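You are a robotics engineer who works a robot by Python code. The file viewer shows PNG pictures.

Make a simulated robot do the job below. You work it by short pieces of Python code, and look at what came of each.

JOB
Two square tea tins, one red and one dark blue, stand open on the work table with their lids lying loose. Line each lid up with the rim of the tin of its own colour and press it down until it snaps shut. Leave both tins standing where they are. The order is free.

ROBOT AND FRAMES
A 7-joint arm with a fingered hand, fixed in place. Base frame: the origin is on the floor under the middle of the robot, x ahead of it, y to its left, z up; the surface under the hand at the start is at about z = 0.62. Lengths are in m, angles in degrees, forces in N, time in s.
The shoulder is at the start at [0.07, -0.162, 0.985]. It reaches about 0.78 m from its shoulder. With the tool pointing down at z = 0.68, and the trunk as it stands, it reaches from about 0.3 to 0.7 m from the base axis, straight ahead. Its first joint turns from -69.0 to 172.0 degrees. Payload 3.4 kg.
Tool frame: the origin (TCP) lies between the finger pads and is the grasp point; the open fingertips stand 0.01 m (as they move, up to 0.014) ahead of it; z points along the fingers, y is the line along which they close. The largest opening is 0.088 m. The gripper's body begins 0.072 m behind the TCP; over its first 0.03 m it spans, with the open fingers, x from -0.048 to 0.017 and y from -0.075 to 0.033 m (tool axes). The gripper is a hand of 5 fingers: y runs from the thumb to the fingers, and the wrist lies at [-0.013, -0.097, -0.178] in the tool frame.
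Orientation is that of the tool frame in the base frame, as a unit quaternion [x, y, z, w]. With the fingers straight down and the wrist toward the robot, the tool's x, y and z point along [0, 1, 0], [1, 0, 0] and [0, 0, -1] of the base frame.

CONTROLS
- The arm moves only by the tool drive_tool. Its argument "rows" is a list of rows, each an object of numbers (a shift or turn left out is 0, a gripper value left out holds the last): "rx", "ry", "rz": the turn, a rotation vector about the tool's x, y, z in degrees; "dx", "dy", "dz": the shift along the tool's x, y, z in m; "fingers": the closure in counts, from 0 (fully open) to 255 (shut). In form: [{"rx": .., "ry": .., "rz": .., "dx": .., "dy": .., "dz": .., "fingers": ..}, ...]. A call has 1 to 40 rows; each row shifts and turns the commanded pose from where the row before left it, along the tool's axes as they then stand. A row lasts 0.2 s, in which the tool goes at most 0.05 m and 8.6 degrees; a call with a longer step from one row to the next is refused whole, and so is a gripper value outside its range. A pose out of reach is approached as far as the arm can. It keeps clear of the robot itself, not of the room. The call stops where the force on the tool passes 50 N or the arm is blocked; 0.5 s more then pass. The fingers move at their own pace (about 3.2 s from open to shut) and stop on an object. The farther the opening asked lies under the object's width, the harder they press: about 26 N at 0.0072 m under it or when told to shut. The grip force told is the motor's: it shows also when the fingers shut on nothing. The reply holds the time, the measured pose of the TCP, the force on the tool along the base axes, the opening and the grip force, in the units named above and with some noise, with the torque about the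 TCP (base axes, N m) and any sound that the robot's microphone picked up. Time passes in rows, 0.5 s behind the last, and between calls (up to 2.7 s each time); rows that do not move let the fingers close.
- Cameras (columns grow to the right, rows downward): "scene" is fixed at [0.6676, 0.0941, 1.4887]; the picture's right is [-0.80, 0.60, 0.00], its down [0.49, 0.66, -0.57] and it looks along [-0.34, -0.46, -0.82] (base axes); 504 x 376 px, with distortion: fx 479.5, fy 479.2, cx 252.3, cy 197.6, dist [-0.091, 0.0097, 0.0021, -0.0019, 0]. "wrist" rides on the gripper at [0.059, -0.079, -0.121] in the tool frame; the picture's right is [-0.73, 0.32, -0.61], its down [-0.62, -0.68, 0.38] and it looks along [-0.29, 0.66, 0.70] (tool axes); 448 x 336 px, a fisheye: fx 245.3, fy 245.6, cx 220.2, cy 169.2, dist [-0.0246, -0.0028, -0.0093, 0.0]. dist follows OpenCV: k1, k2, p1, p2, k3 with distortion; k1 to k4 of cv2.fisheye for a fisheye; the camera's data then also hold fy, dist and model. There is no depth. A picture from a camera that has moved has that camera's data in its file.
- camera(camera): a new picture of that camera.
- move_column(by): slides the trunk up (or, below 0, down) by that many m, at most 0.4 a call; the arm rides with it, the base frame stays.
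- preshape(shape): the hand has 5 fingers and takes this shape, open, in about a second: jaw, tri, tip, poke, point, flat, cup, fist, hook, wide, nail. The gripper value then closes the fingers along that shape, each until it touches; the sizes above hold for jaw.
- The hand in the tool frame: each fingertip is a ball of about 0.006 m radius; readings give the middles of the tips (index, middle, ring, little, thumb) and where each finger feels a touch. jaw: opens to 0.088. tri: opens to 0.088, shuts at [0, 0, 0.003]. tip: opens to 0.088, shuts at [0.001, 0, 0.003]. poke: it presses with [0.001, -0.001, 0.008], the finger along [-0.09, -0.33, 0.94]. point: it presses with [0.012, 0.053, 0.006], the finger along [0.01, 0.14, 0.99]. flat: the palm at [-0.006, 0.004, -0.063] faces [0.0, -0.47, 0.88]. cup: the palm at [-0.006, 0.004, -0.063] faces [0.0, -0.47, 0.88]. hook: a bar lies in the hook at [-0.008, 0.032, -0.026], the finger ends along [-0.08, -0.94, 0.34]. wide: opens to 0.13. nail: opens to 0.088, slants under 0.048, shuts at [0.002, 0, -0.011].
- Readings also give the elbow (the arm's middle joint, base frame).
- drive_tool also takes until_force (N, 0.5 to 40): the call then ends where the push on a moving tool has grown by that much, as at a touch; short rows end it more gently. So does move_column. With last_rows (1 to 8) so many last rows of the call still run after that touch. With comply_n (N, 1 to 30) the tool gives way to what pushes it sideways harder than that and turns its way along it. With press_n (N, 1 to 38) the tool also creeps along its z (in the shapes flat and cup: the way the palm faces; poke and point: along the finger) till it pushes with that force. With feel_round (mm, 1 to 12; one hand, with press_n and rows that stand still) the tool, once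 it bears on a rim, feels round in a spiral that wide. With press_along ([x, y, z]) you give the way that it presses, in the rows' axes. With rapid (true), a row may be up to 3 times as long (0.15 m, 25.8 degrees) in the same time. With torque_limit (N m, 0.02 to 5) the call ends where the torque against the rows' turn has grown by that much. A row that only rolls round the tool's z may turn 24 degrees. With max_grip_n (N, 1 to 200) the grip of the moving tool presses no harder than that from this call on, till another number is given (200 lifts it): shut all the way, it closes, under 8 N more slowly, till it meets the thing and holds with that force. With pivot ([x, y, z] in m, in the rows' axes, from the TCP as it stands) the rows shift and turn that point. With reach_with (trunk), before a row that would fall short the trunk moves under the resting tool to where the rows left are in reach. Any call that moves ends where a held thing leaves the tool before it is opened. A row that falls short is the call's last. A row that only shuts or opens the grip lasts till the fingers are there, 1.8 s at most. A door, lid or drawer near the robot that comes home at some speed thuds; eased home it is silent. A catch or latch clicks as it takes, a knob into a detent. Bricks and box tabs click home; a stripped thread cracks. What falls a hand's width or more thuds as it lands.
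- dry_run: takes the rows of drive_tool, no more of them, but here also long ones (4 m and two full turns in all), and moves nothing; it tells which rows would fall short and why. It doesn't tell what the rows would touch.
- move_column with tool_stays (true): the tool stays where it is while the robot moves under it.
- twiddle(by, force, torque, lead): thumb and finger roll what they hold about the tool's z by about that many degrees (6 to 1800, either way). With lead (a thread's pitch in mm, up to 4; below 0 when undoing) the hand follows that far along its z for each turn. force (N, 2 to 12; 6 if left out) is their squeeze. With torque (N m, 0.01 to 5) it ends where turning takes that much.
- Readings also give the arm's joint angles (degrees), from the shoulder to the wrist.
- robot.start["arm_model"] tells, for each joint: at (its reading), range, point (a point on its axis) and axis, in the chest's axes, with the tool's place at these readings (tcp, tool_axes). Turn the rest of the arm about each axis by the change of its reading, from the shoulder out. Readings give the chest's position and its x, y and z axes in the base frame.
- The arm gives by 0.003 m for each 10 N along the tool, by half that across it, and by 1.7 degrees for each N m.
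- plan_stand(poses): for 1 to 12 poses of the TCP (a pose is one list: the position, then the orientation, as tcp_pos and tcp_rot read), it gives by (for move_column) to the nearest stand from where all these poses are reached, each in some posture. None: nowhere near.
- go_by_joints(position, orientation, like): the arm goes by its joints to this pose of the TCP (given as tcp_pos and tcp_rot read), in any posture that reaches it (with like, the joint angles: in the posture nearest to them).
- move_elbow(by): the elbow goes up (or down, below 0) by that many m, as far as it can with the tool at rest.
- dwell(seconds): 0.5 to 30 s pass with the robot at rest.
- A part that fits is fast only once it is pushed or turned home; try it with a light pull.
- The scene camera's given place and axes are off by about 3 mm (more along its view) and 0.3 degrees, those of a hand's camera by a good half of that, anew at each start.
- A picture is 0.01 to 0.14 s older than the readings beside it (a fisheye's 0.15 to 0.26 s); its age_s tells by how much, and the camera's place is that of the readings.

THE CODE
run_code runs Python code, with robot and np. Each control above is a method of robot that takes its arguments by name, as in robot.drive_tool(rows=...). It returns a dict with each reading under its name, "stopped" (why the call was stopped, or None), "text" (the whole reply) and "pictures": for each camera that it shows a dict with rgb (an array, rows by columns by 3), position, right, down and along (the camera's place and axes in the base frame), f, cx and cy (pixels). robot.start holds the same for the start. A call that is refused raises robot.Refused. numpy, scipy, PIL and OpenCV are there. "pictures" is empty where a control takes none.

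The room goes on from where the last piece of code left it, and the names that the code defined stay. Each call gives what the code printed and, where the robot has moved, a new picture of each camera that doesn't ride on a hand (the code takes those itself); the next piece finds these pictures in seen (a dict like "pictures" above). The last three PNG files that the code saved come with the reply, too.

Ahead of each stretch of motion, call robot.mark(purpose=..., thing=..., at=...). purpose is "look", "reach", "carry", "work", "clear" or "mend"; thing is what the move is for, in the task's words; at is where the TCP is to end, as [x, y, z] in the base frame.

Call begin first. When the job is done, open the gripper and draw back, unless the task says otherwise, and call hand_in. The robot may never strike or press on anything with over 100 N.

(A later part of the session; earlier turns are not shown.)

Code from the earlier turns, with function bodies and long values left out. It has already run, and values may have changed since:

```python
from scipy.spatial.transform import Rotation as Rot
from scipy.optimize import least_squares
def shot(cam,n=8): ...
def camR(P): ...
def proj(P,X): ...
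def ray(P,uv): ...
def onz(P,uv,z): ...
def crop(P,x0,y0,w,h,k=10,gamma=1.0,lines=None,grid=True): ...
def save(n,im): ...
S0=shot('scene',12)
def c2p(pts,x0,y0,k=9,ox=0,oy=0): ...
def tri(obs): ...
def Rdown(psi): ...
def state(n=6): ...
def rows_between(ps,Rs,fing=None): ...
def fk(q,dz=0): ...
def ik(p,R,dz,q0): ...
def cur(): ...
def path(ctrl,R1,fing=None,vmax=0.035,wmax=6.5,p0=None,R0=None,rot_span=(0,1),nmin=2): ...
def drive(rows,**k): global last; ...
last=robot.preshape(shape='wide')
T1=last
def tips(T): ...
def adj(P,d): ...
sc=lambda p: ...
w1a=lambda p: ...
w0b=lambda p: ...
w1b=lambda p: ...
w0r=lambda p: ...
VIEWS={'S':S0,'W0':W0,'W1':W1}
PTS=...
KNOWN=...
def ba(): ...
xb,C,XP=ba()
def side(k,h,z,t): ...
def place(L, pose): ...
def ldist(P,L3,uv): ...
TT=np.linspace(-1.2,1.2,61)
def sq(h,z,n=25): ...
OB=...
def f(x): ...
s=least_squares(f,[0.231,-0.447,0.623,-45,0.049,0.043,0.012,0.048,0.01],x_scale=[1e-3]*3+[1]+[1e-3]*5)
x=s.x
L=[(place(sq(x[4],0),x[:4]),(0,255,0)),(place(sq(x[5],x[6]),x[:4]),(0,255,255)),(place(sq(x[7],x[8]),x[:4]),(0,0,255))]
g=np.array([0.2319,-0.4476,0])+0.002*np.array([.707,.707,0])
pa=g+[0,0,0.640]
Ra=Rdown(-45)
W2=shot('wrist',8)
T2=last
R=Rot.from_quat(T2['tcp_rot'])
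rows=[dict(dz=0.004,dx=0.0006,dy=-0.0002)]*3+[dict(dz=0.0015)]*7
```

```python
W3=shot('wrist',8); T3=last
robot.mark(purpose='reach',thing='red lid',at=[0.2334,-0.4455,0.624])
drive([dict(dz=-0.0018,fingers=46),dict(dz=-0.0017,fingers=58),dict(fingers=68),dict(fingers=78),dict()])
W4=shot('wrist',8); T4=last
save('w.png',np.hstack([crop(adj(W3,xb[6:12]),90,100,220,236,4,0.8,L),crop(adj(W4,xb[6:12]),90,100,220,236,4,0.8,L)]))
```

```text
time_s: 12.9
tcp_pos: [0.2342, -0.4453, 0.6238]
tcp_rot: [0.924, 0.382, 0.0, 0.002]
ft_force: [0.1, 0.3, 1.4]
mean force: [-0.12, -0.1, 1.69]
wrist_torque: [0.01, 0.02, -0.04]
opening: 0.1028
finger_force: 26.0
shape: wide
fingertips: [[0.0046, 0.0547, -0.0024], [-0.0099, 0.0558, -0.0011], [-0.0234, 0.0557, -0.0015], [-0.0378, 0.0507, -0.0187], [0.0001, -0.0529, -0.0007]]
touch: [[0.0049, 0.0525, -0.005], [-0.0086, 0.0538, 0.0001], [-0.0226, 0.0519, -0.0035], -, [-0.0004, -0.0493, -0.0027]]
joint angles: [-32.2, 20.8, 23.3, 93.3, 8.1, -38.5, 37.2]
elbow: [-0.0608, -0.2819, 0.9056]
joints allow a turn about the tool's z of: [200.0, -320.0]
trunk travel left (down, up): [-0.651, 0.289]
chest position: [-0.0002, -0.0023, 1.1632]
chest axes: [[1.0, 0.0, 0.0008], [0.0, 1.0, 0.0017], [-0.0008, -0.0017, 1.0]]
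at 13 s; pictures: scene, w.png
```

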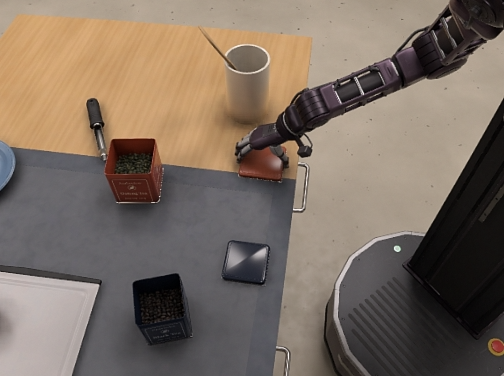

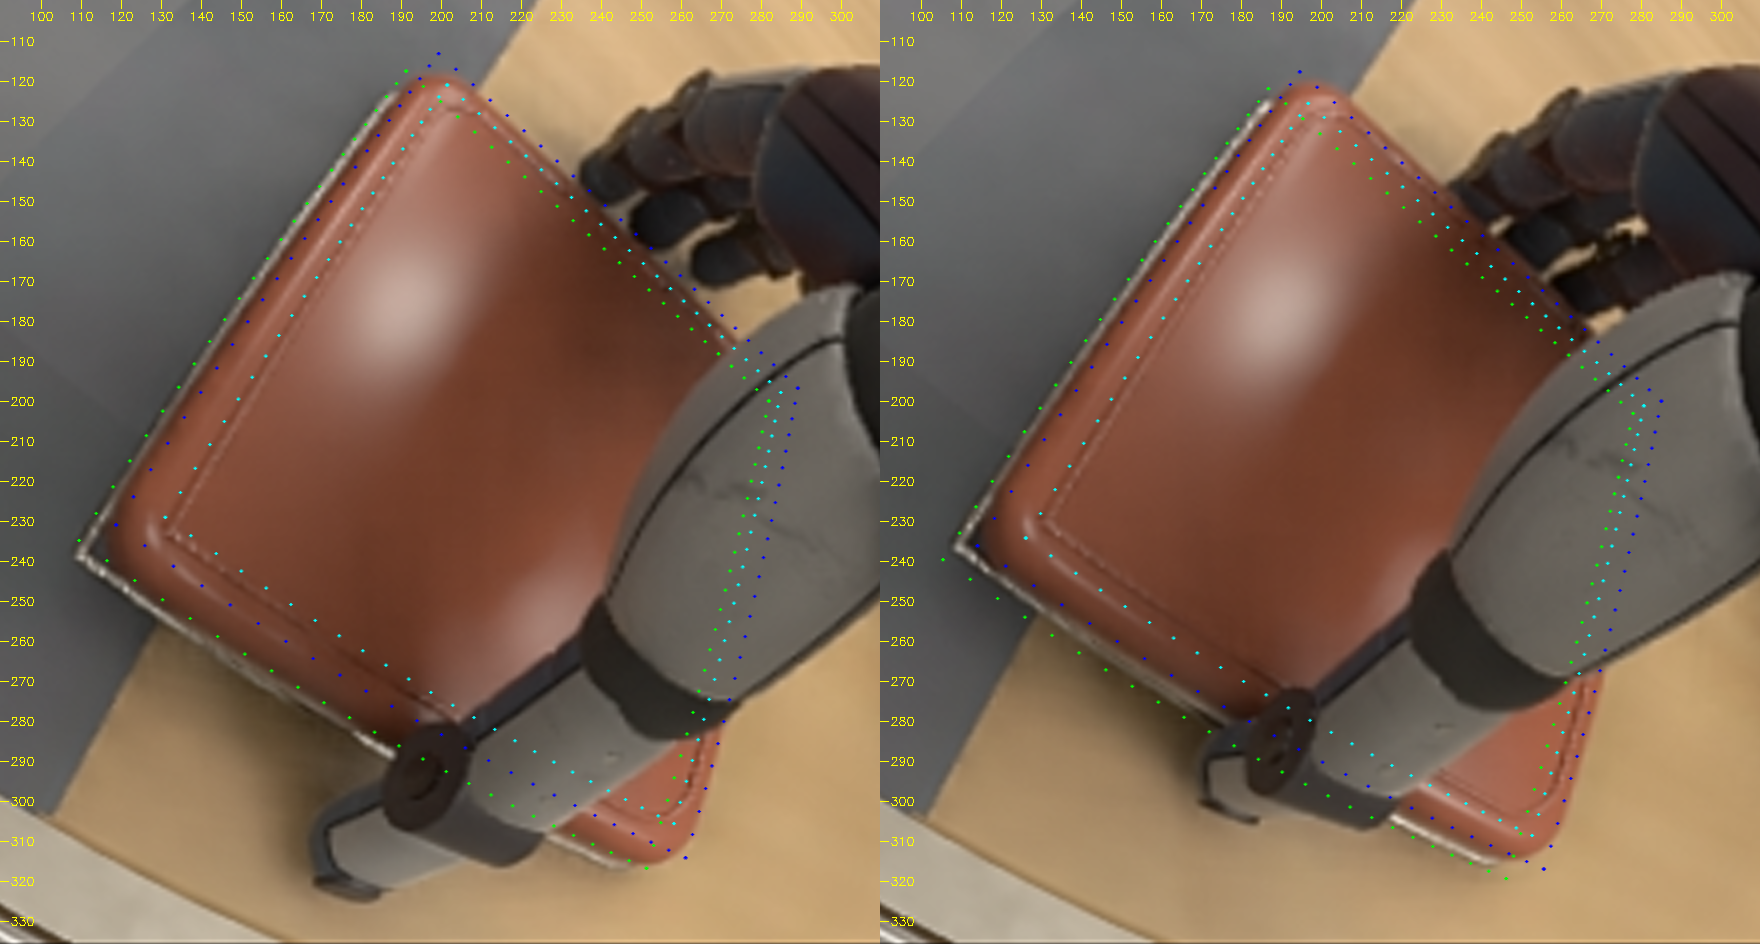

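```python
Rt=Rdown(-36); tgt=np.array([0.4929,-0.5596,0.758])-Rt.apply([-0.003,0.002,0])
robot.mark(purpose='carry',thing='red lid',at=list(tgt))
p0,R0=cur()
rows=path([p0+[0,0,0.12],[0.30,-0.475,0.80],tgt+[-0.03,0.013,0.035],tgt],Rt,vmax=0.035)
print(len(rows),robot.dry_run(rows=rows)['text'])
drive(rows)
W5=shot('wrist',12); S5=shot('scene',12); T5=last
save('w.png',crop(W5,60,100,240,236,6,0.8)); save('s.png',crop(S5,80,100,110,110,10,0.7))
```

```text
17 every row is in reach
fingertips at the last pose, as now bent (base frame): [[0.54, -0.584, 0.76], [0.532, -0.596, 0.759], [0.525, -0.607, 0.76], [0.512, -0.615, 0.777], [0.45, -0.524, 0.759]]
time_s: 15.0
tcp_pos: [0.3278, -0.4846, 0.7654]
tcp_rot: [0.908, 0.418, 0.001, 0.001]
ft_force: [0.0, -0.4, -0.4]
wrist_torque: [0.01, 0.02, -0.02]
opening: 0.0893
finger_force: 0.2
shape: wide
fingertips: [[0.0045, 0.0498, 0.0025], [-0.0109, 0.0511, 0.0029], [-0.0228, 0.0515, -0.0006], [-0.0368, 0.0488, -0.0174], [-0.0003, -0.0506, 0.001]]
joint angles: [-27.0, 40.5, 26.6, 106.6, 24.8, -62.2, 37.1]
elbow: [-0.0097, -0.3714, 0.9511]
joints allow a turn about the tool's z of: [20.0, -110.0]
trunk travel left (down, up): [-0.651, 0.289]
chest position: [-0.0013, -0.0027, 1.165]
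chest axes: [[1.0, -0.0001, -0.0001], [0.0001, 1.0, 0.0026], [0.0001, -0.0026, 1.0]]
stopped in row 9: the held thing left the tool; the commanded pose is now the measured one
at 15 s; pictures: scene, w.png, s.png
```

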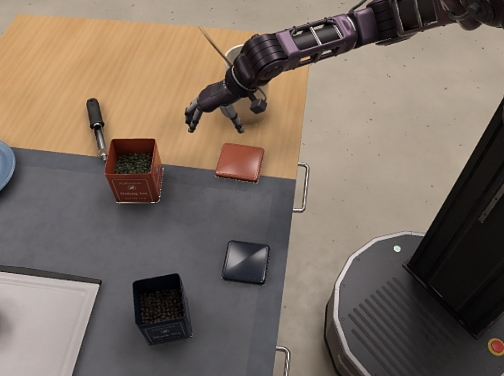

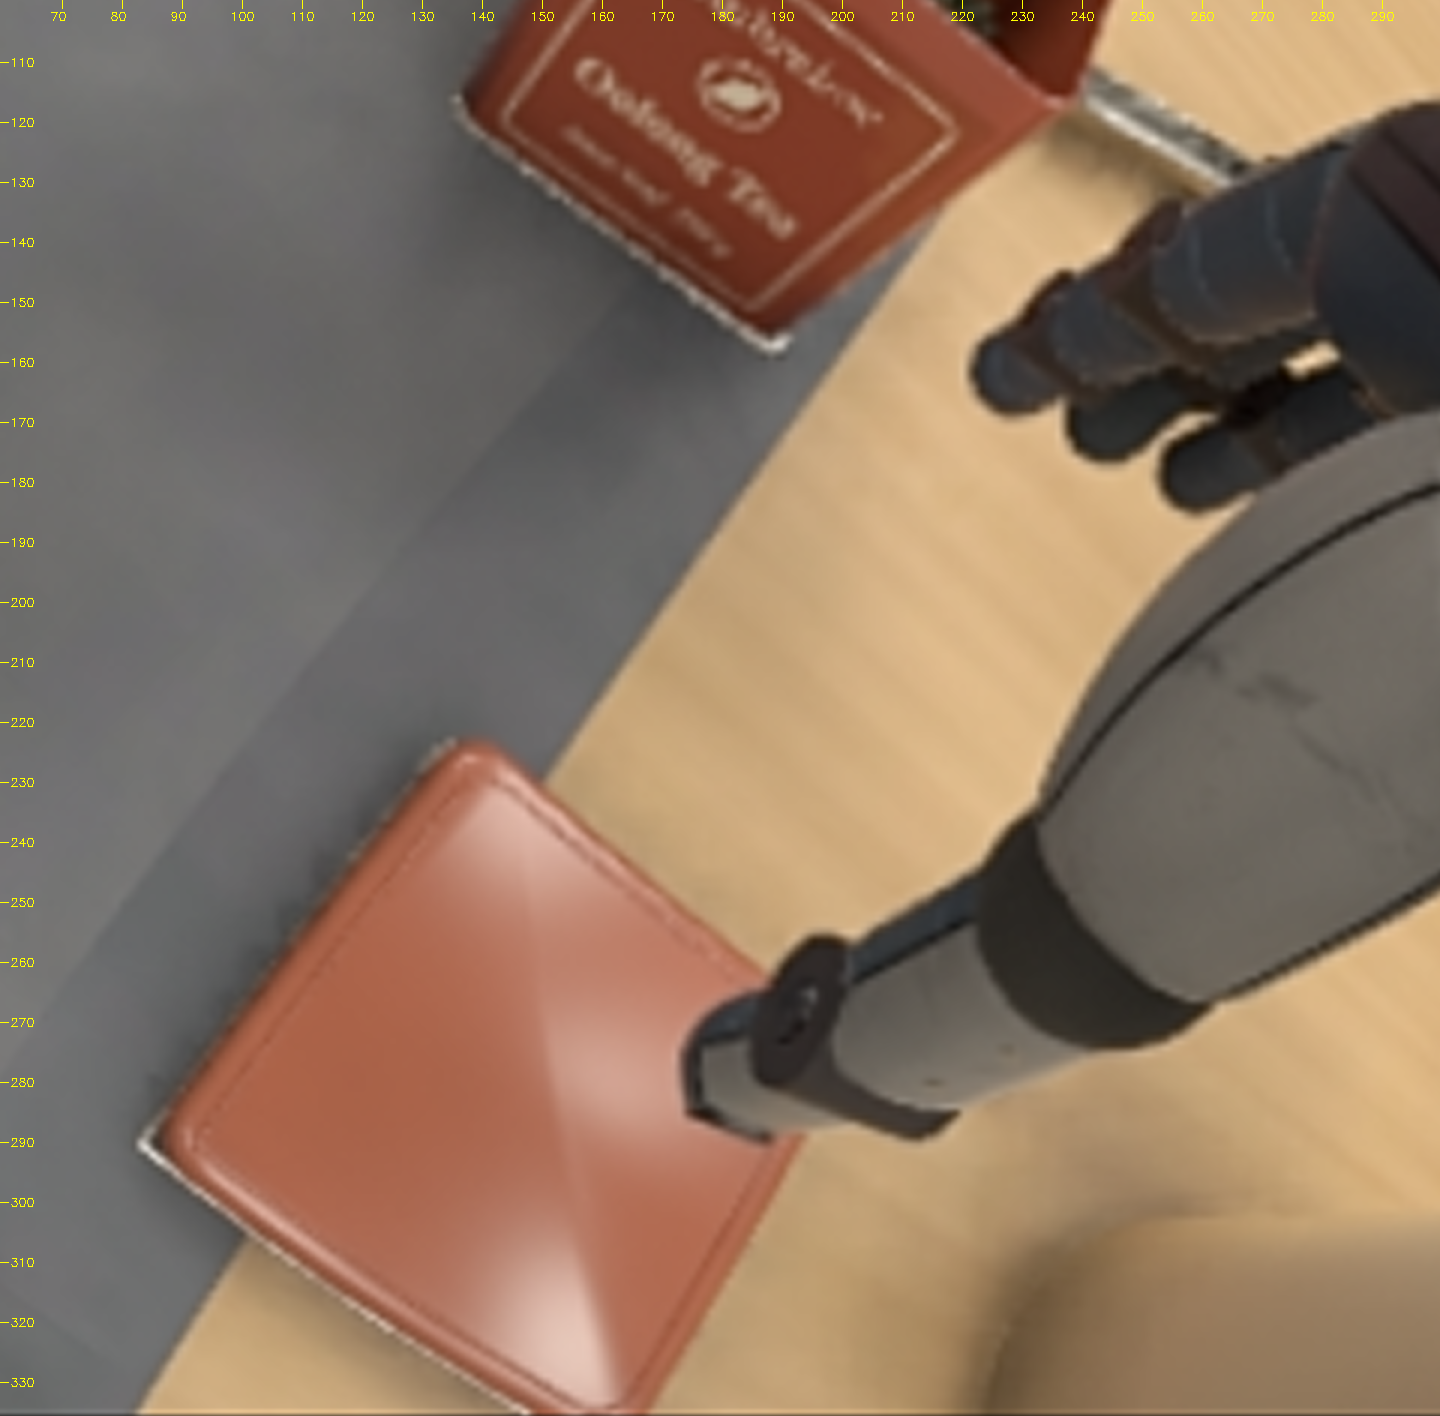

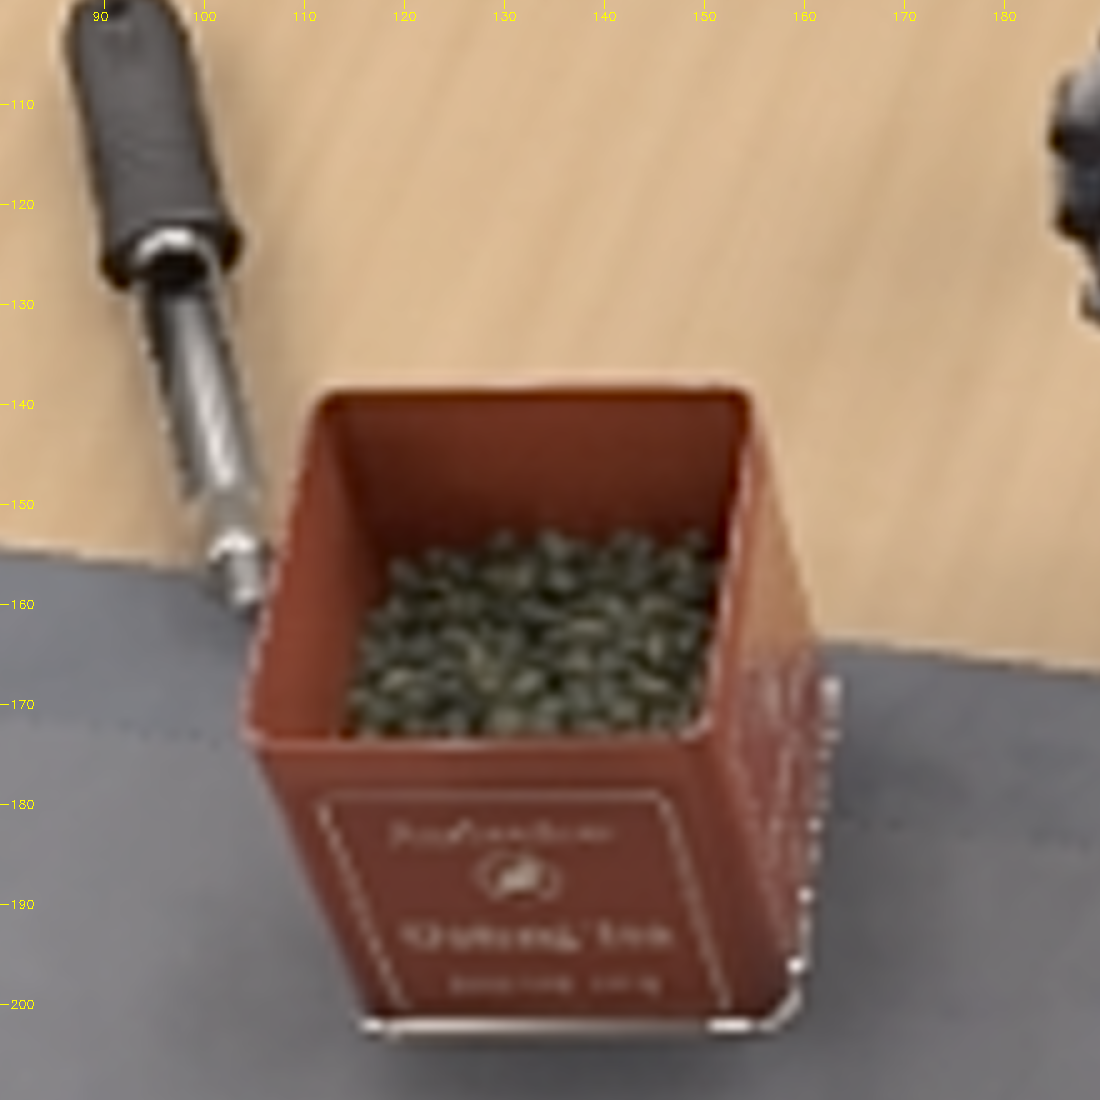

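```python
Sa=adj(S5,xb[:6]); Wa=adj(W5,xb[6:12])
save('a.png',crop(Sa,175,85,100,105,12,0.7,[(tips(T5),(0,255,0))]))
save('w.png',crop(Wa,60,20,260,316,5,0.8,[(tips(T5),(0,255,0))]))
save('b.png',np.hstack([crop(adj(W,xb[6:12]),160,240,70,90,8,0.7,[(tips(T),(0,255,0))]) for W,T in ((W3,T3),(W4,T4),(W5,T5))]))
```

```text
at 15 s; pictures: a.png, w.png, b.png
```

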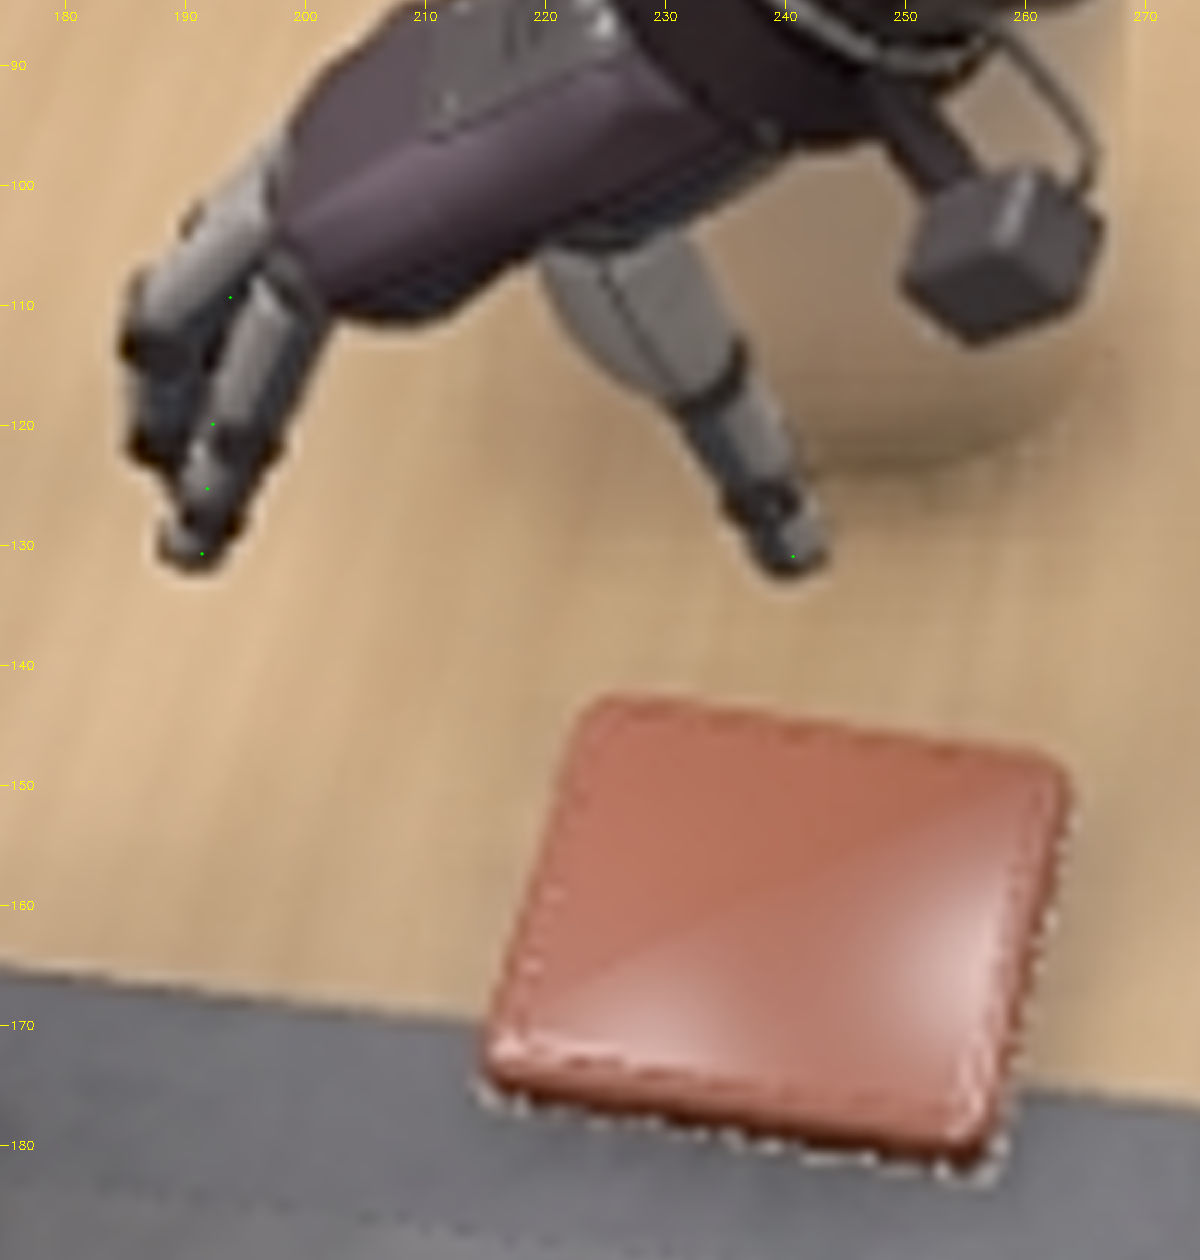

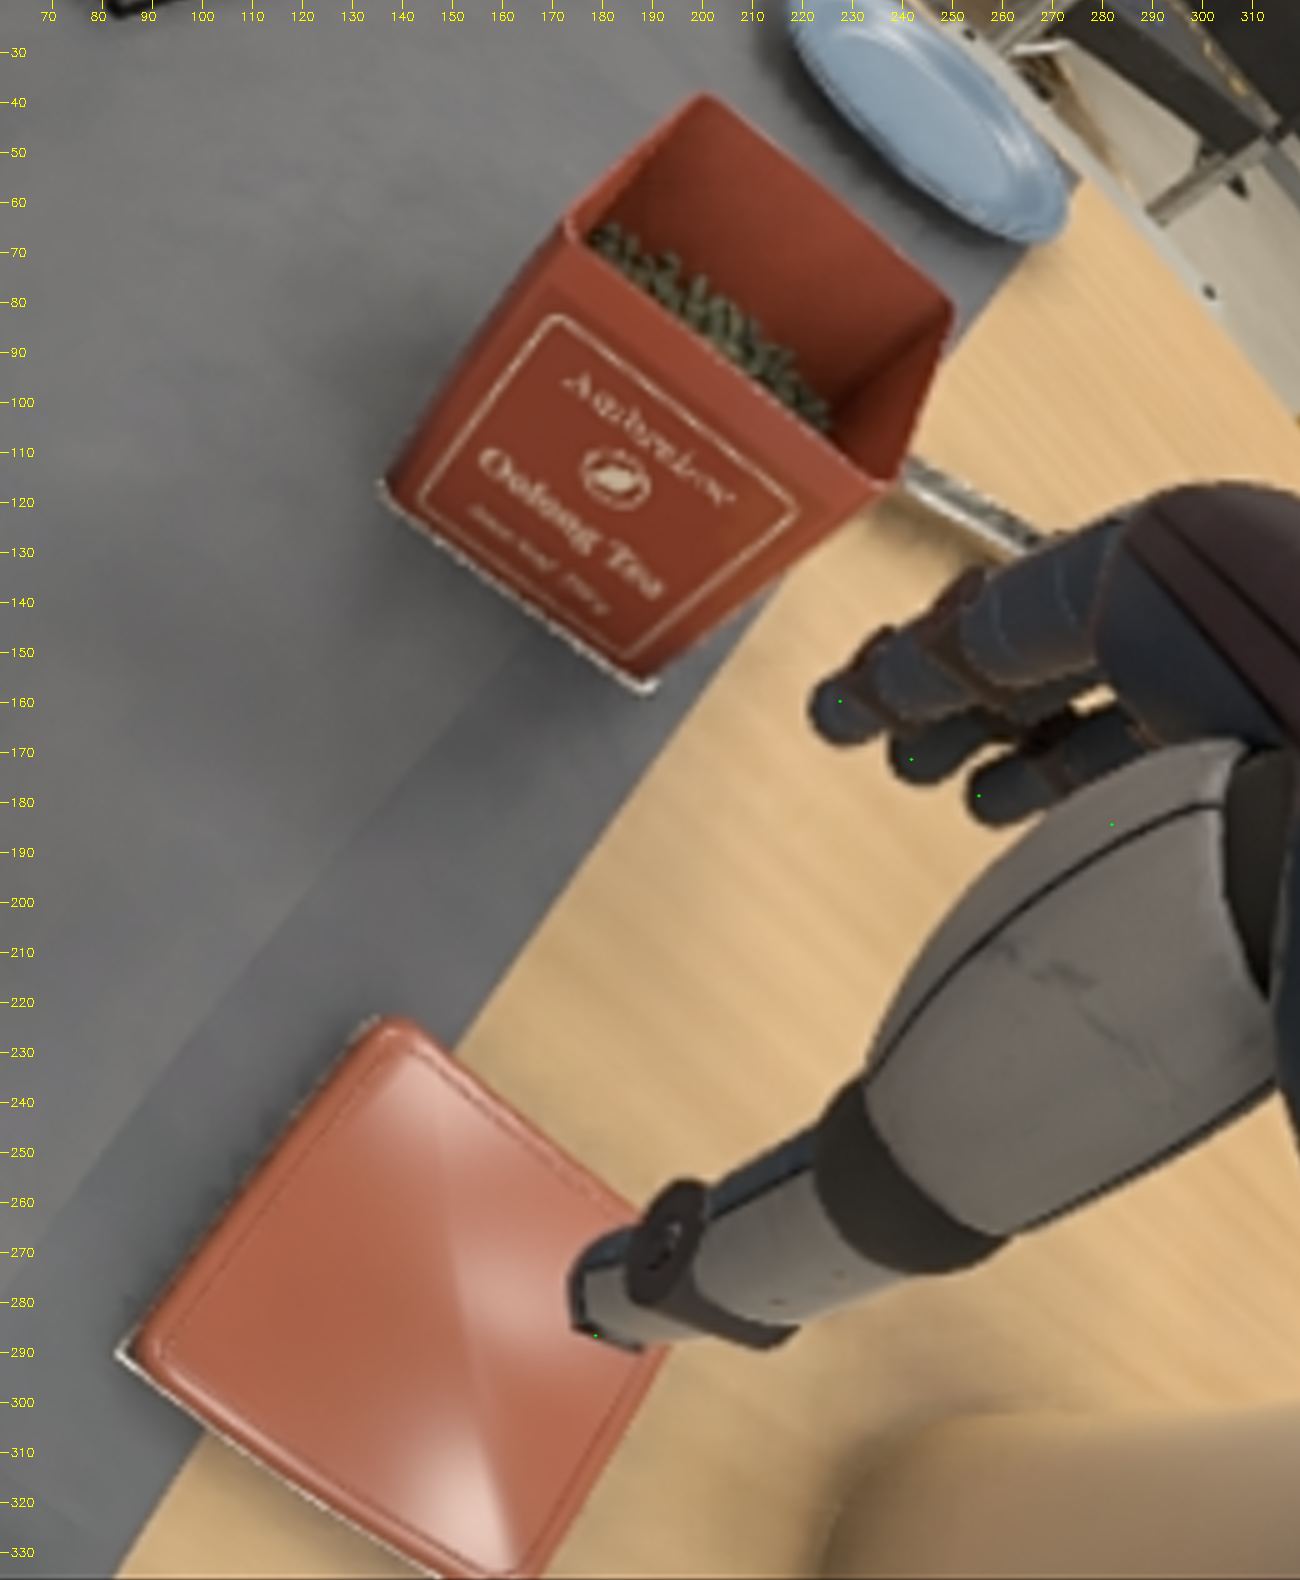

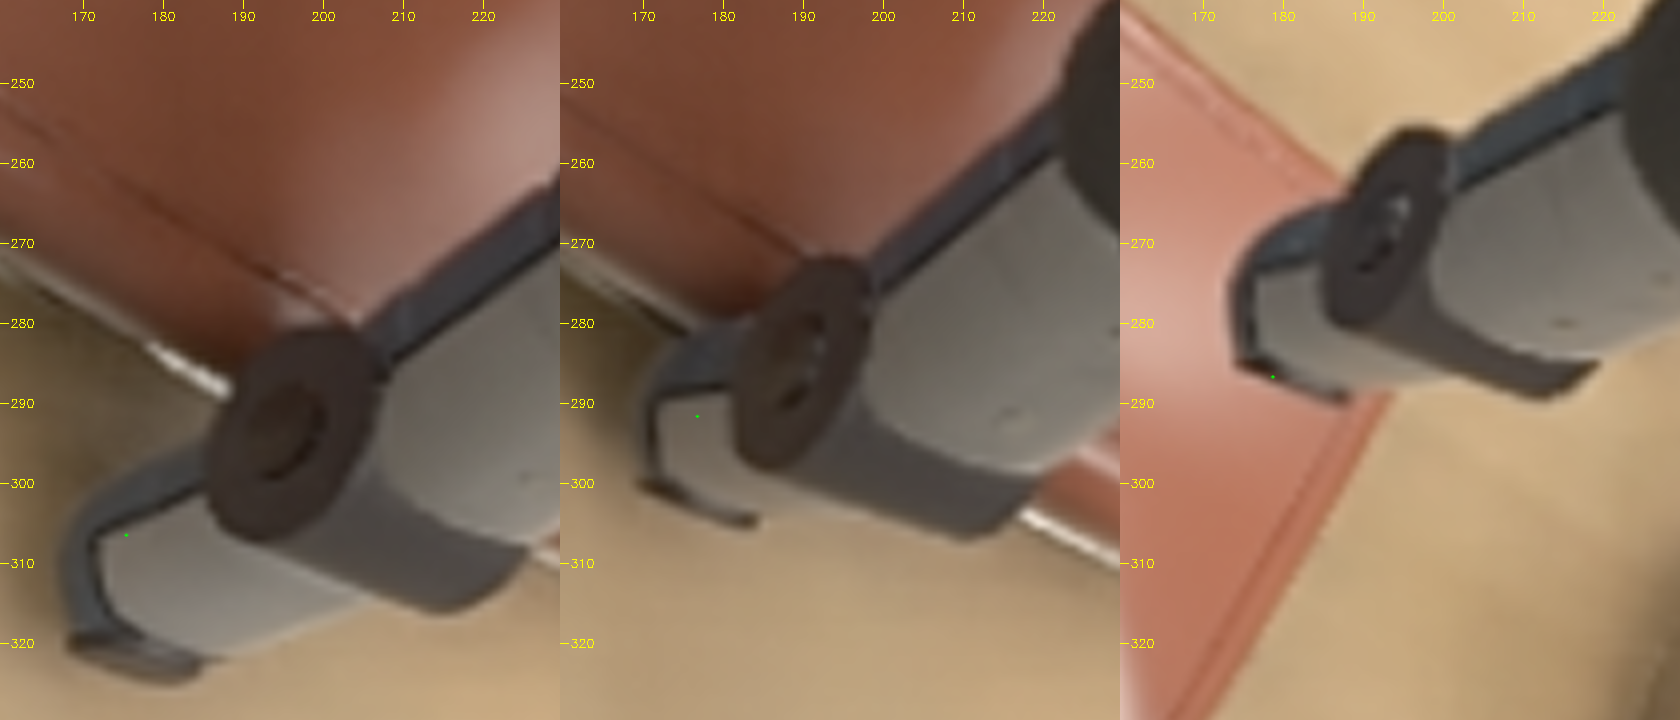

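```python
def totool(T,X): return Rot.from_quat(T['tcp_rot']).inv().apply(X-np.array(T['tcp_pos']))
s5=lambda p:c2p(p,175,85,12); w5=lambda p:c2p(p,60,20,5)
for n,a,b in [('thumb tip',(788,546),(615,1300)),('thumb IP',(765,505),(668,1243)),('index tip',(192,543),(843,710)),('index DIP',(212,520),(885,645))]:
    X,e=tri([(Sa,s5(a)),(Wa,w5(b))]); print(n,totool(T5,X),e)
for n,a,b in [('thumb tip',(728,337),(530,955)),('thumb IP',(680,297),(592,880)),('index tip',(120,293),(733,422))]:
    X,e=tri([(C['S'],sc(a)),(C['W1'],c2p(b,0,0,3))]); print(n,totool(T1,X),e)
R=Rot.from_quat(T5['tcp_rot'])
for W,T in ((W3,T3),(W4,T4),(W5,T5)): print(totool(T,W['position']))
save('a.png',crop(W3,100,110,190,220,7,0.7))
save('b.png',crop(W4,100,110,190,220,7,0.7))
```

```text
thumb tip [ 0.0038 -0.0492 -0.0069] [array([-0.54, -0.37]), array([-2.02,  1.44])]
thumb IP [ 0.0092 -0.0462 -0.023 ] [array([-0.53, -0.51]), array([-2.79,  1.46])]
index tip [0.0017 0.0517 0.0044] [array([0.16, 0.43]), array([ 1.18, -0.13])]
index DIP [ 0.0101  0.046  -0.0139] [array([-0.18, -0.61]), array([-1.8 ,  0.12])]
thumb tip [-0.0016 -0.0666 -0.0086] [array([0.23, 0.1 ]), array([ 0.68, -0.75])]
thumb IP [ 0.0042 -0.0548 -0.0269] [array([-0.15, -0.17]), array([-0.99,  0.45])]
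index tip [ 0.0045  0.066  -0.0093] [array([-0.05, -0.31]), array([-0.88, -0.01])]
[ 0.059  -0.0792 -0.1206]
[ 0.0583 -0.0778 -0.1213]
[ 0.0585 -0.0785 -0.1215]
at 15 s; pictures: a.png, b.png
```

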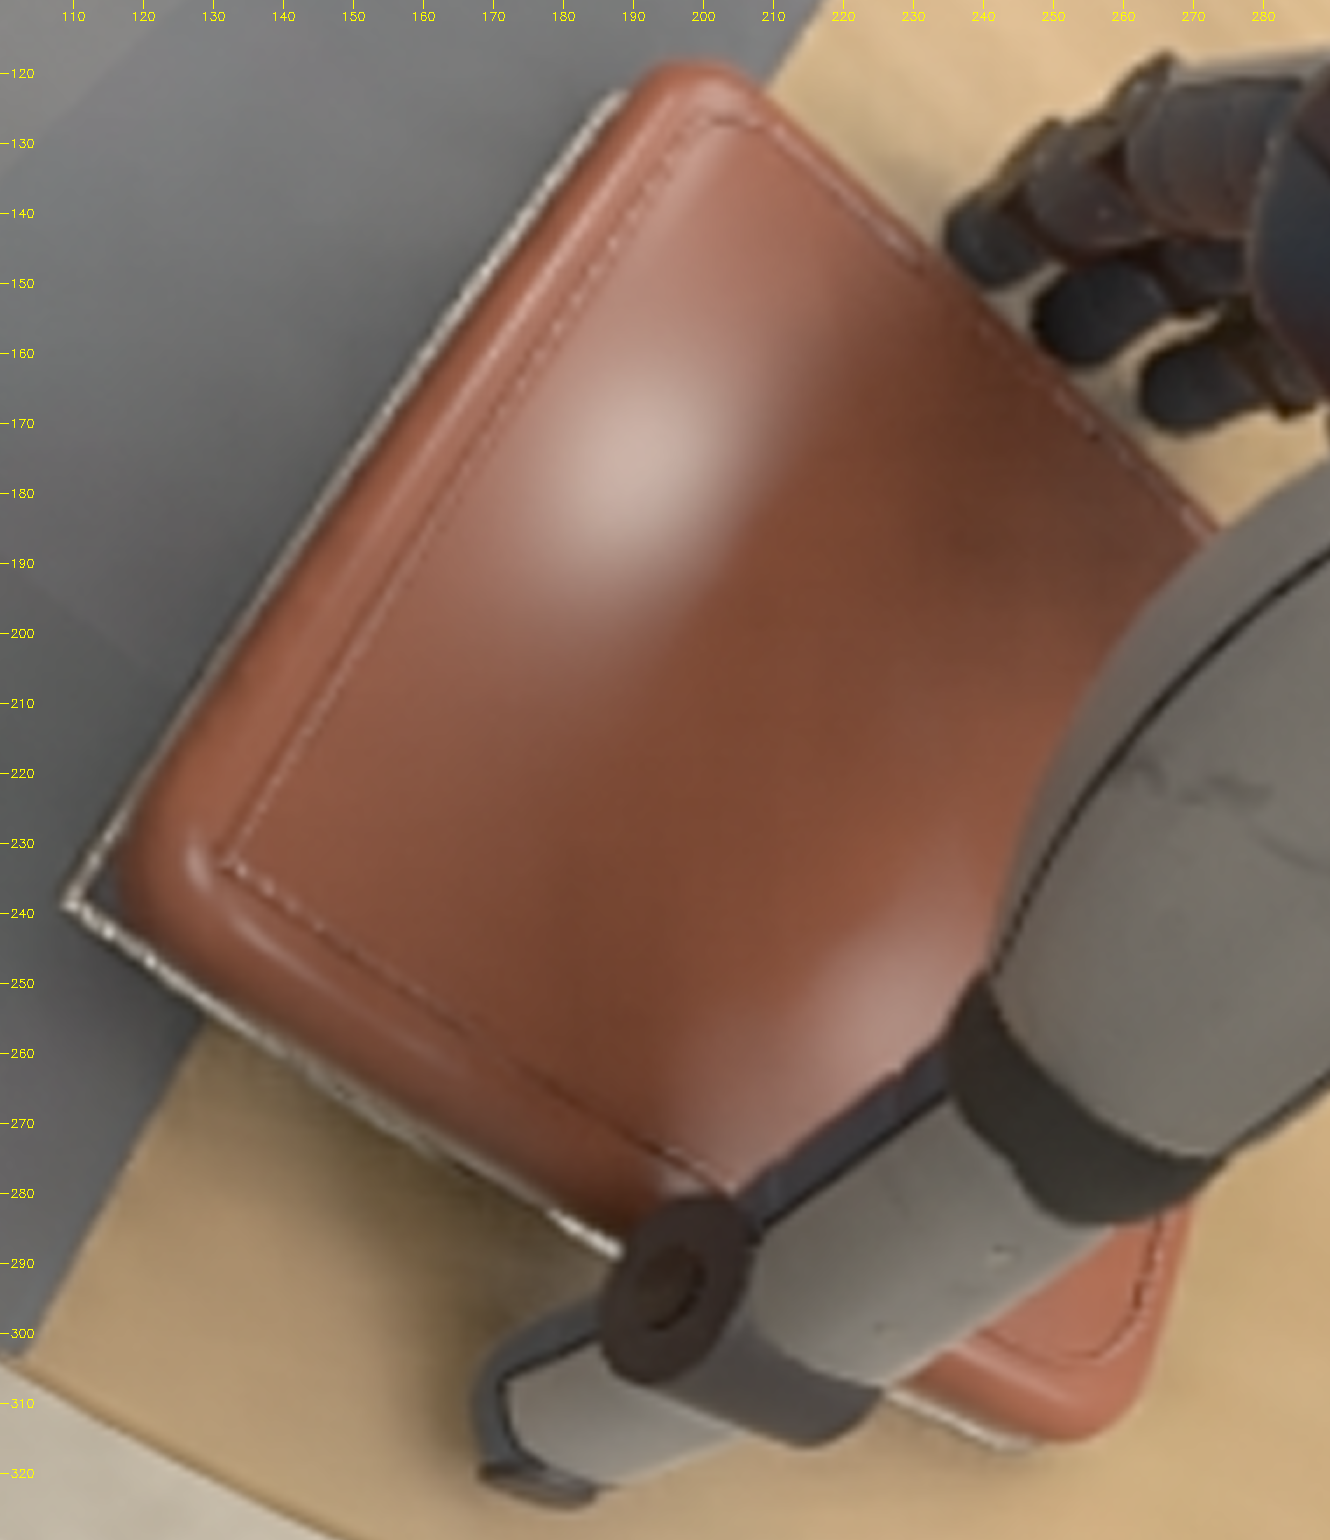

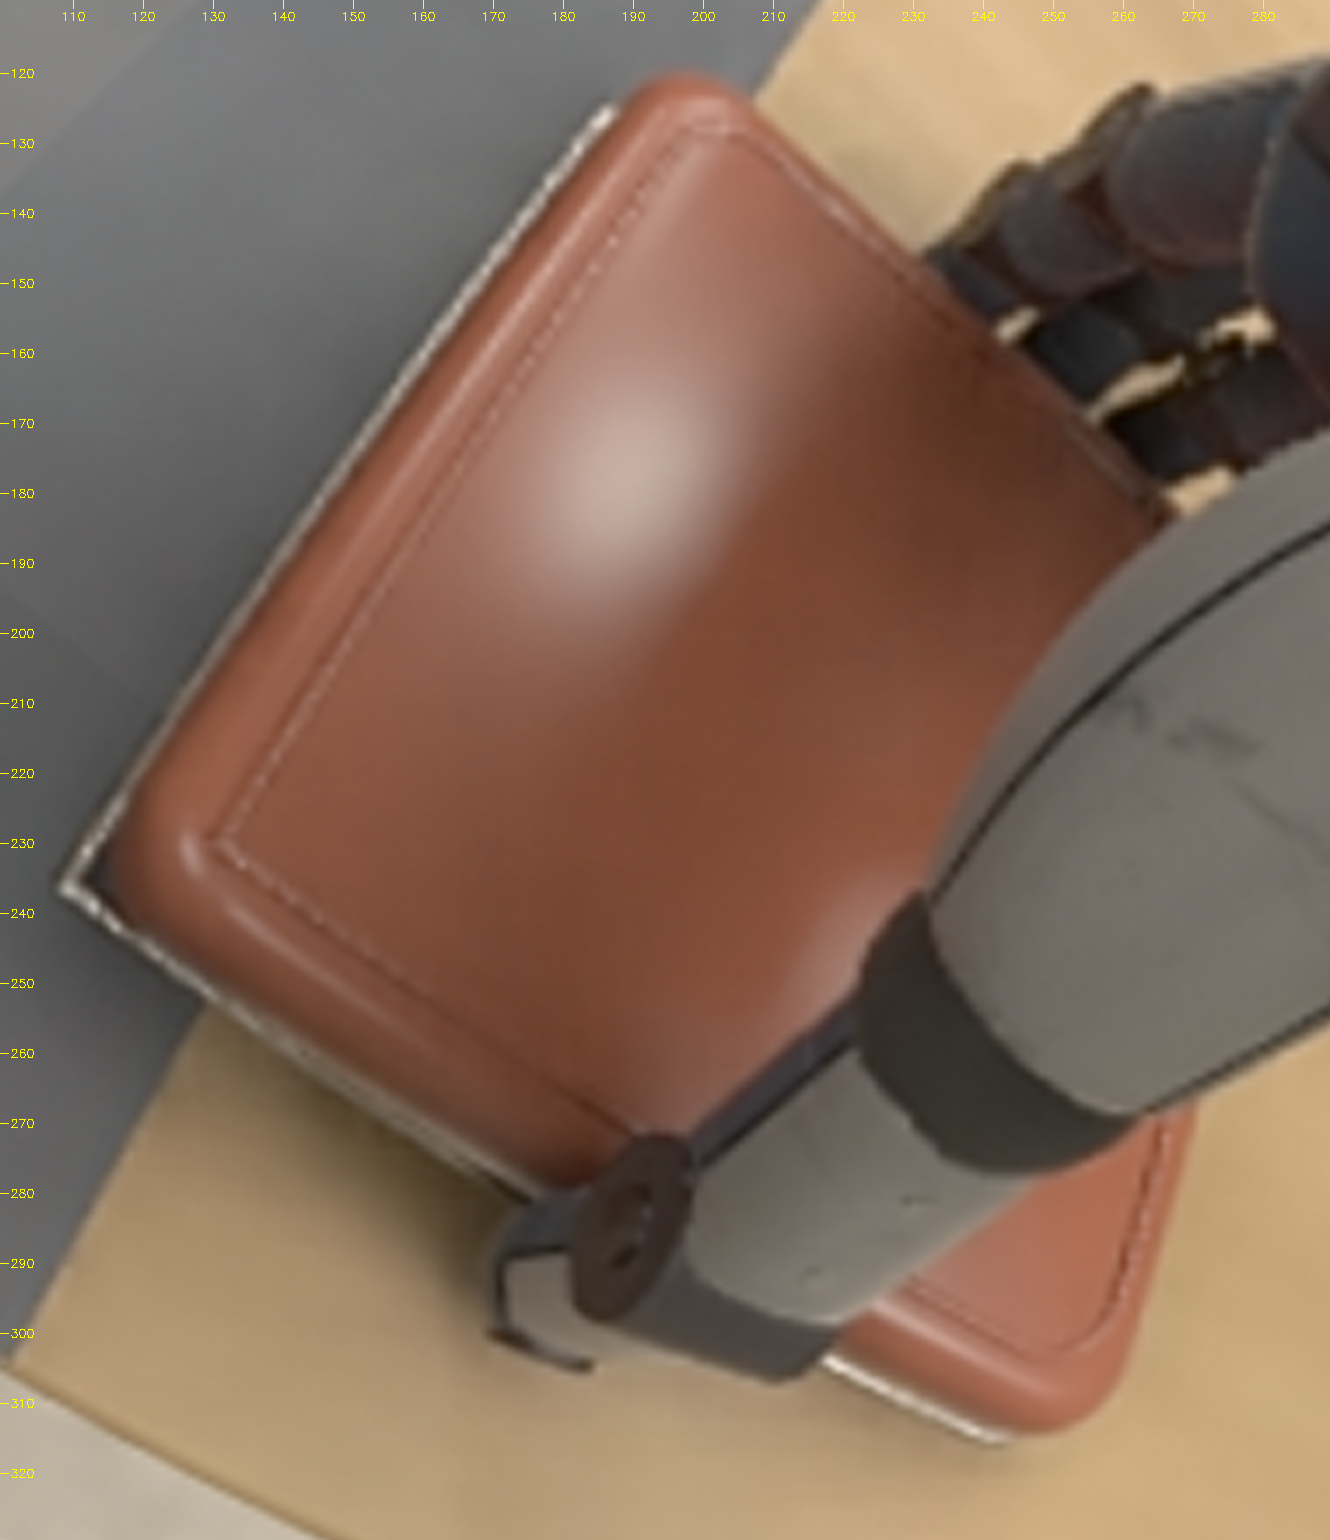

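```python
w3=lambda p:c2p(p,100,110,7); st=lambda p:c2p(p,80,100,10); w5b=lambda p:c2p(p,60,100,6)
VIEWS.update(W3=W3,W4=W4,W5=W5)
PTS['matc']+= [('W3',w3((14,1358))),('W4',w3((10,1365)))]
for k in ('rrim0','rrim1','rrim2','rbot1'): PTS.pop(k,None)
LO=[('rl1',)+o for o in OB]
LO+=[('rl1','W3','bead','a-',w3([(150,958),(270,1045),(430,1150),(570,1222),(950,1422),(1010,1444)])),
('rl1','W3','bead','b+',w3([(95,857),(200,690),(330,495),(430,350),(510,235),(590,128)])),
('rl1','W3','gr','b+',w3([(260,797),(330,670),(450,475),(570,300),(660,175)])),
('rl1','W3','gr','a-',w3([(300,912),(420,997),(560,1090),(670,1155),(1010,1330)])),
('rl1','W3','gr','b-',w3([(1155,1240),(1137,1305)])),('rl1','W3','gr','a+',w3([(820,170),(890,235),(1090,432)])),
('rl1','W3','sil','a+',w3([(800,132),(900,222),(1180,495)])),('rl1','W3','sil','b-',w3([(1187,1240),(1165,1330)])),
('rl4','W4','bead','a-',w3([(115,925),(260,1030),(420,1135),(870,1380),(970,1428)])),
('rl4','W4','bead','b+',w3([(88,845),(195,680),(325,492),(440,330),(510,232),(590,132)])),
('rl4','W4','gr','b+',w3([(262,775),(330,655),(450,470),(570,303),(660,180)])),
('rl4','W4','gr','a-',w3([(312,915),(420,993),(580,1105),(980,1320)])),
('rl4','W4','gr','b-',w3([(1158,1150),(1122,1280)])),('rl4','W4','gr','a+',w3([(820,197),(950,322),(1120,487)])),
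('rl4','W4','sil','a+',w3([(800,152),(900,243)])),('rl4','W4','sil','b-',w3([(1192,1150),(1160,1290)])),
('rl5','W5','bead','a-',w5b([(175,1172),(300,1275),(400,1345),(490,1405)])),('rl5','W5','bead','b+',w5b([(155,1122),(355,853),(425,765)])),
('rl5','W5','gr','a+',w5b([(560,822),(640,885),(730,963)])),('rl5','W5','gr','b-',w5b([(775,1160),(720,1255),(665,1350)])),
('rl5','W5','gr','b+',w5b([(250,1052),(330,945),(420,830)])),('rl5','W5','gr','a-',w5b([(300,1228),(420,1312),(540,1387)])),
('rl5','W5','sil','a+',w5b([(580,812),(660,878),(750,955)])),('rl5','W5','sil','b-',w5b([(790,1175),(735,1275),(675,1380)])),
('rl5','S','bead','b+',s5([(575,1115),(660,1128),(745,1143),(830,1155),(910,1168)])),('rl5','S','bead','a-',s5([(1003,1145),(1037,965),(1049,920),(1068,825)])),
('rl5','S','sil','b-',s5([(680,698),(840,720),(1000,744)])),('rl5','S','sil','a+',s5([(568,760),(532,880),(495,1000)])),
('rt','S','rim','b-',st([(370,388),(520,387),(690,385)])),('rt','S','rim','b+',st([(320,743),(480,742),(640,740)])),
('rt','S','rim','a+',st([(303,465),(277,585),(255,685)])),('rt','S','rim','a-',st([(743,470),(728,570),(713,680)])),
('rt','S','foot','b+',st([(420,1027),(560,1027),(730,1026)])),('rt','S','foot','a-',st([(797,965),(806,895),(820,790),(829,720)])),
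('rt','W5','rim','a+',w5([(745,122),(830,192),(920,272)])),('rt','W5','rim','a-',w5([(620,277),(730,363),(835,450)])),
('rt','W5','rim','b+',w5([(595,193),(635,153),(675,115)])),('rt','W5','rim','b-',w5([(945,350),(927,400),(907,450)])),
('rt','W5','foot','a-',w5([(420,532),(500,592),(600,662)])),
('rt','W1','rim','a-',w1b([(695,25),(790,95),(856,148),(925,205),(1000,268)])),('rt','W1','rim','a+',w1b([(975,30),(1060,103)])),('rt','W1','rim','b-',w1b([(1092,190),(1073,260)])),
('rt','W1','foot','a-',w1b([(185,515),(325,615),(400,667),(470,717)])),
]
OBJ={'rl1':('rl',[0.2319,-0.4476,0.6230,-45]),'rl4':('rl',[0.2335,-0.449,0.623,-45,0,0]),'rl5':('rl',[0.274,-0.478,0.623,-46]),'rt':('rt',[0.4929,-0.5596,0.729,-36])}
SH={('rl','bead'):[0.0497,0],('rl','gr'):[0.0437,0.009],('rl','sil'):[0.048,0.008],('rt','rim'):[0.046,0],('rt','foot'):[0.047,-0.105]}
def ba2(verbose=True):
    names=list(PTS); wv=[v for v in VIEWS if v!='S']
    X0=np.array([tri([(VIEWS[v],uv) for v,uv in PTS[n]])[0] for n in names])
    o=12+6*len(wv); o2=o+3*len(names)
    def unpack(x):
        C={'S':adj(S0,x[:6])}
        for i,v in enumerate(wv): C[v]=adj(VIEWS[v],x[6:12]+x[12+6*i:18+6*i])
        X=X0+x[o:o2].reshape(-1,3)*1e-3; j=o2; O={}; G={}
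        for n,(t,p) in OBJ.items():
            O[n]=np.array(p)+x[j:j+len(p)]*np.array([1e-3]*3+[1]*3)[:len(p)]; j+=len(p)
        for n,p in SH.items():
            G[n]=np.array(p)+x[j:j+2]*1e-3*[1,p[1]!=0]; j+=2
        return C,X,O,G
    N=o2+sum(len(p) for t,p in OBJ.values())+2*len(SH)
    def f(x):
        C,X,O,G=unpack(x)
        r=[x[:6]/[3,3,5,.3,.3,.3],x[6:12]/[1.5,1.5,2,.18,.18,.18],(x[12:o].reshape(-1,6)/[.6,.6,.6,.08,.08,.08]).ravel(),x[o2:]/50]
        for n,Xi in zip(names,X):
            for v,uv in PTS[n]: r.append((proj(C[v],Xi)[0]-uv)/0.4)
        for Xk,uv in KNOWN: r.append((proj(C['S'],Xk)[0]-uv)/1.0)
        for ob,v,n,k,uv in LO: r.append(ldist(C[v],place(side(k,*G[OBJ[ob][0],n],TT),O[ob]),uv)/0.5)
        return np.concatenate(r)
    s=least_squares(f,np.zeros(N),loss='soft_l1',max_nfev=15)
    C,X,O,G=unpack(s.x)
    if verbose:
        print(s.x[:o].reshape(-1,6).round(2))
        for n,Xi in zip(names,X): print(n,Xi)
        for n in O: print(n,O[n])
        for n in G: print(n,G[n])
        for ob,v,n,k,uv in LO:
            d=ldist(C[v],place(side(k,*G[OBJ[ob][0],n],TT),O[ob]),uv)
            if np.abs(d).max()>0.6: print(ob,v,n,k,d.round(1))
    return s.x,C,O,G
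xb,C,O,G=ba2()
```

```text
[[ 0.52 -0.96  1.41  0.22 -0.02  0.05]
 [ 0.01 -0.07 -0.91  0.13 -0.15  0.01]
 [ 0.32 -0.18 -0.37 -0.02 -0.02  0.01]
 [ 0.8  -0.24 -0.64  0.03 -0.05  0.05]
 [ 0.7  -1.13  0.84 -0.04 -0.02  0.03]
 [-0.6  -0.18  0.12  0.    0.03 -0.03]
 [-2.97  6.83 -0.08  0.07  0.05 -0.09]]
matc [ 0.2028 -0.3642  0.6308]
mati [ 0.27   -0.3642  0.6291]
bead [ 0.2314 -0.3766  0.63  ]
board [ 0.6731 -0.3924  0.6353]
brim0 [ 0.624  -0.309   0.7293]
brim1 [ 0.5501 -0.276   0.729 ]
brim2 [ 0.5865 -0.2016  0.7286]
brim3 [ 0.6584 -0.236   0.7299]
rl1 [  0.2316  -0.4477   0.6248 -44.9869]
rl4 [  0.2328  -0.4483   0.6252 -45.6434   0.293    0.5715]
rl5 [  0.2774  -0.4778   0.6303 -47.5105]
rt [  0.492   -0.5601   0.7312 -35.968 ]
('rl', 'bead') [0.0498 0.    ]
('rl', 'gr') [0.0438 0.0103]
('rl', 'sil') [0.0485 0.0095]
('rt', 'rim') [0.0465 0.    ]
('rt', 'foot') [ 0.0473 -0.103 ]
rl1 W1 gr a- [-1.  -0.7 -0.3 -0.6  0. ]
rl1 W1 sil a+ [ 0.9  0.2 -0.2]
rl1 S bead b+ [0.9 0.7 0.4 0.3]
rl1 S gr b+ [0.8 0.7 0.3]
rl1 W3 bead a- [ 0.5 -0.2 -0.8  0.4 -0.5  0.1]
rl1 W3 gr b+ [ 0.5 -0.4 -0.8 -0.1  0.6]
rl1 W3 gr a- [ 0.5  0.  -0.4 -0.3  1. ]
rl1 W3 gr a+ [ 1.3  1.2 -0.2]
rl1 W3 sil a+ [-0.2 -0.1 -1.3]
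rl4 W4 gr b+ [ 0.4 -0.4 -0.4  0.6  1.2]
rl4 W4 gr a- [ 0.2 -0.2 -1.2  0.6]
rl4 W4 gr a+ [ 0.6  0.1 -0.6]
rl4 W4 sil b- [0.2 1. ]
rl5 W5 bead a- [ 0.7 -0.5 -0.7 -1.2]
rl5 W5 bead b+ [1.  0.2 0.2]
rl5 W5 gr a+ [0.2 0.9 0.4]
rl5 W5 gr b+ [-0.8 -0.9 -0.7]
rl5 S bead a- [-0.8 -0.1 -0.3 -0. ]
rl5 S sil b- [-0.6 -0.5 -0.6]
rl5 S sil a+ [-0.8 -0.8 -0.7]
at 15 s; pictures: none, as the robot has not moved
```

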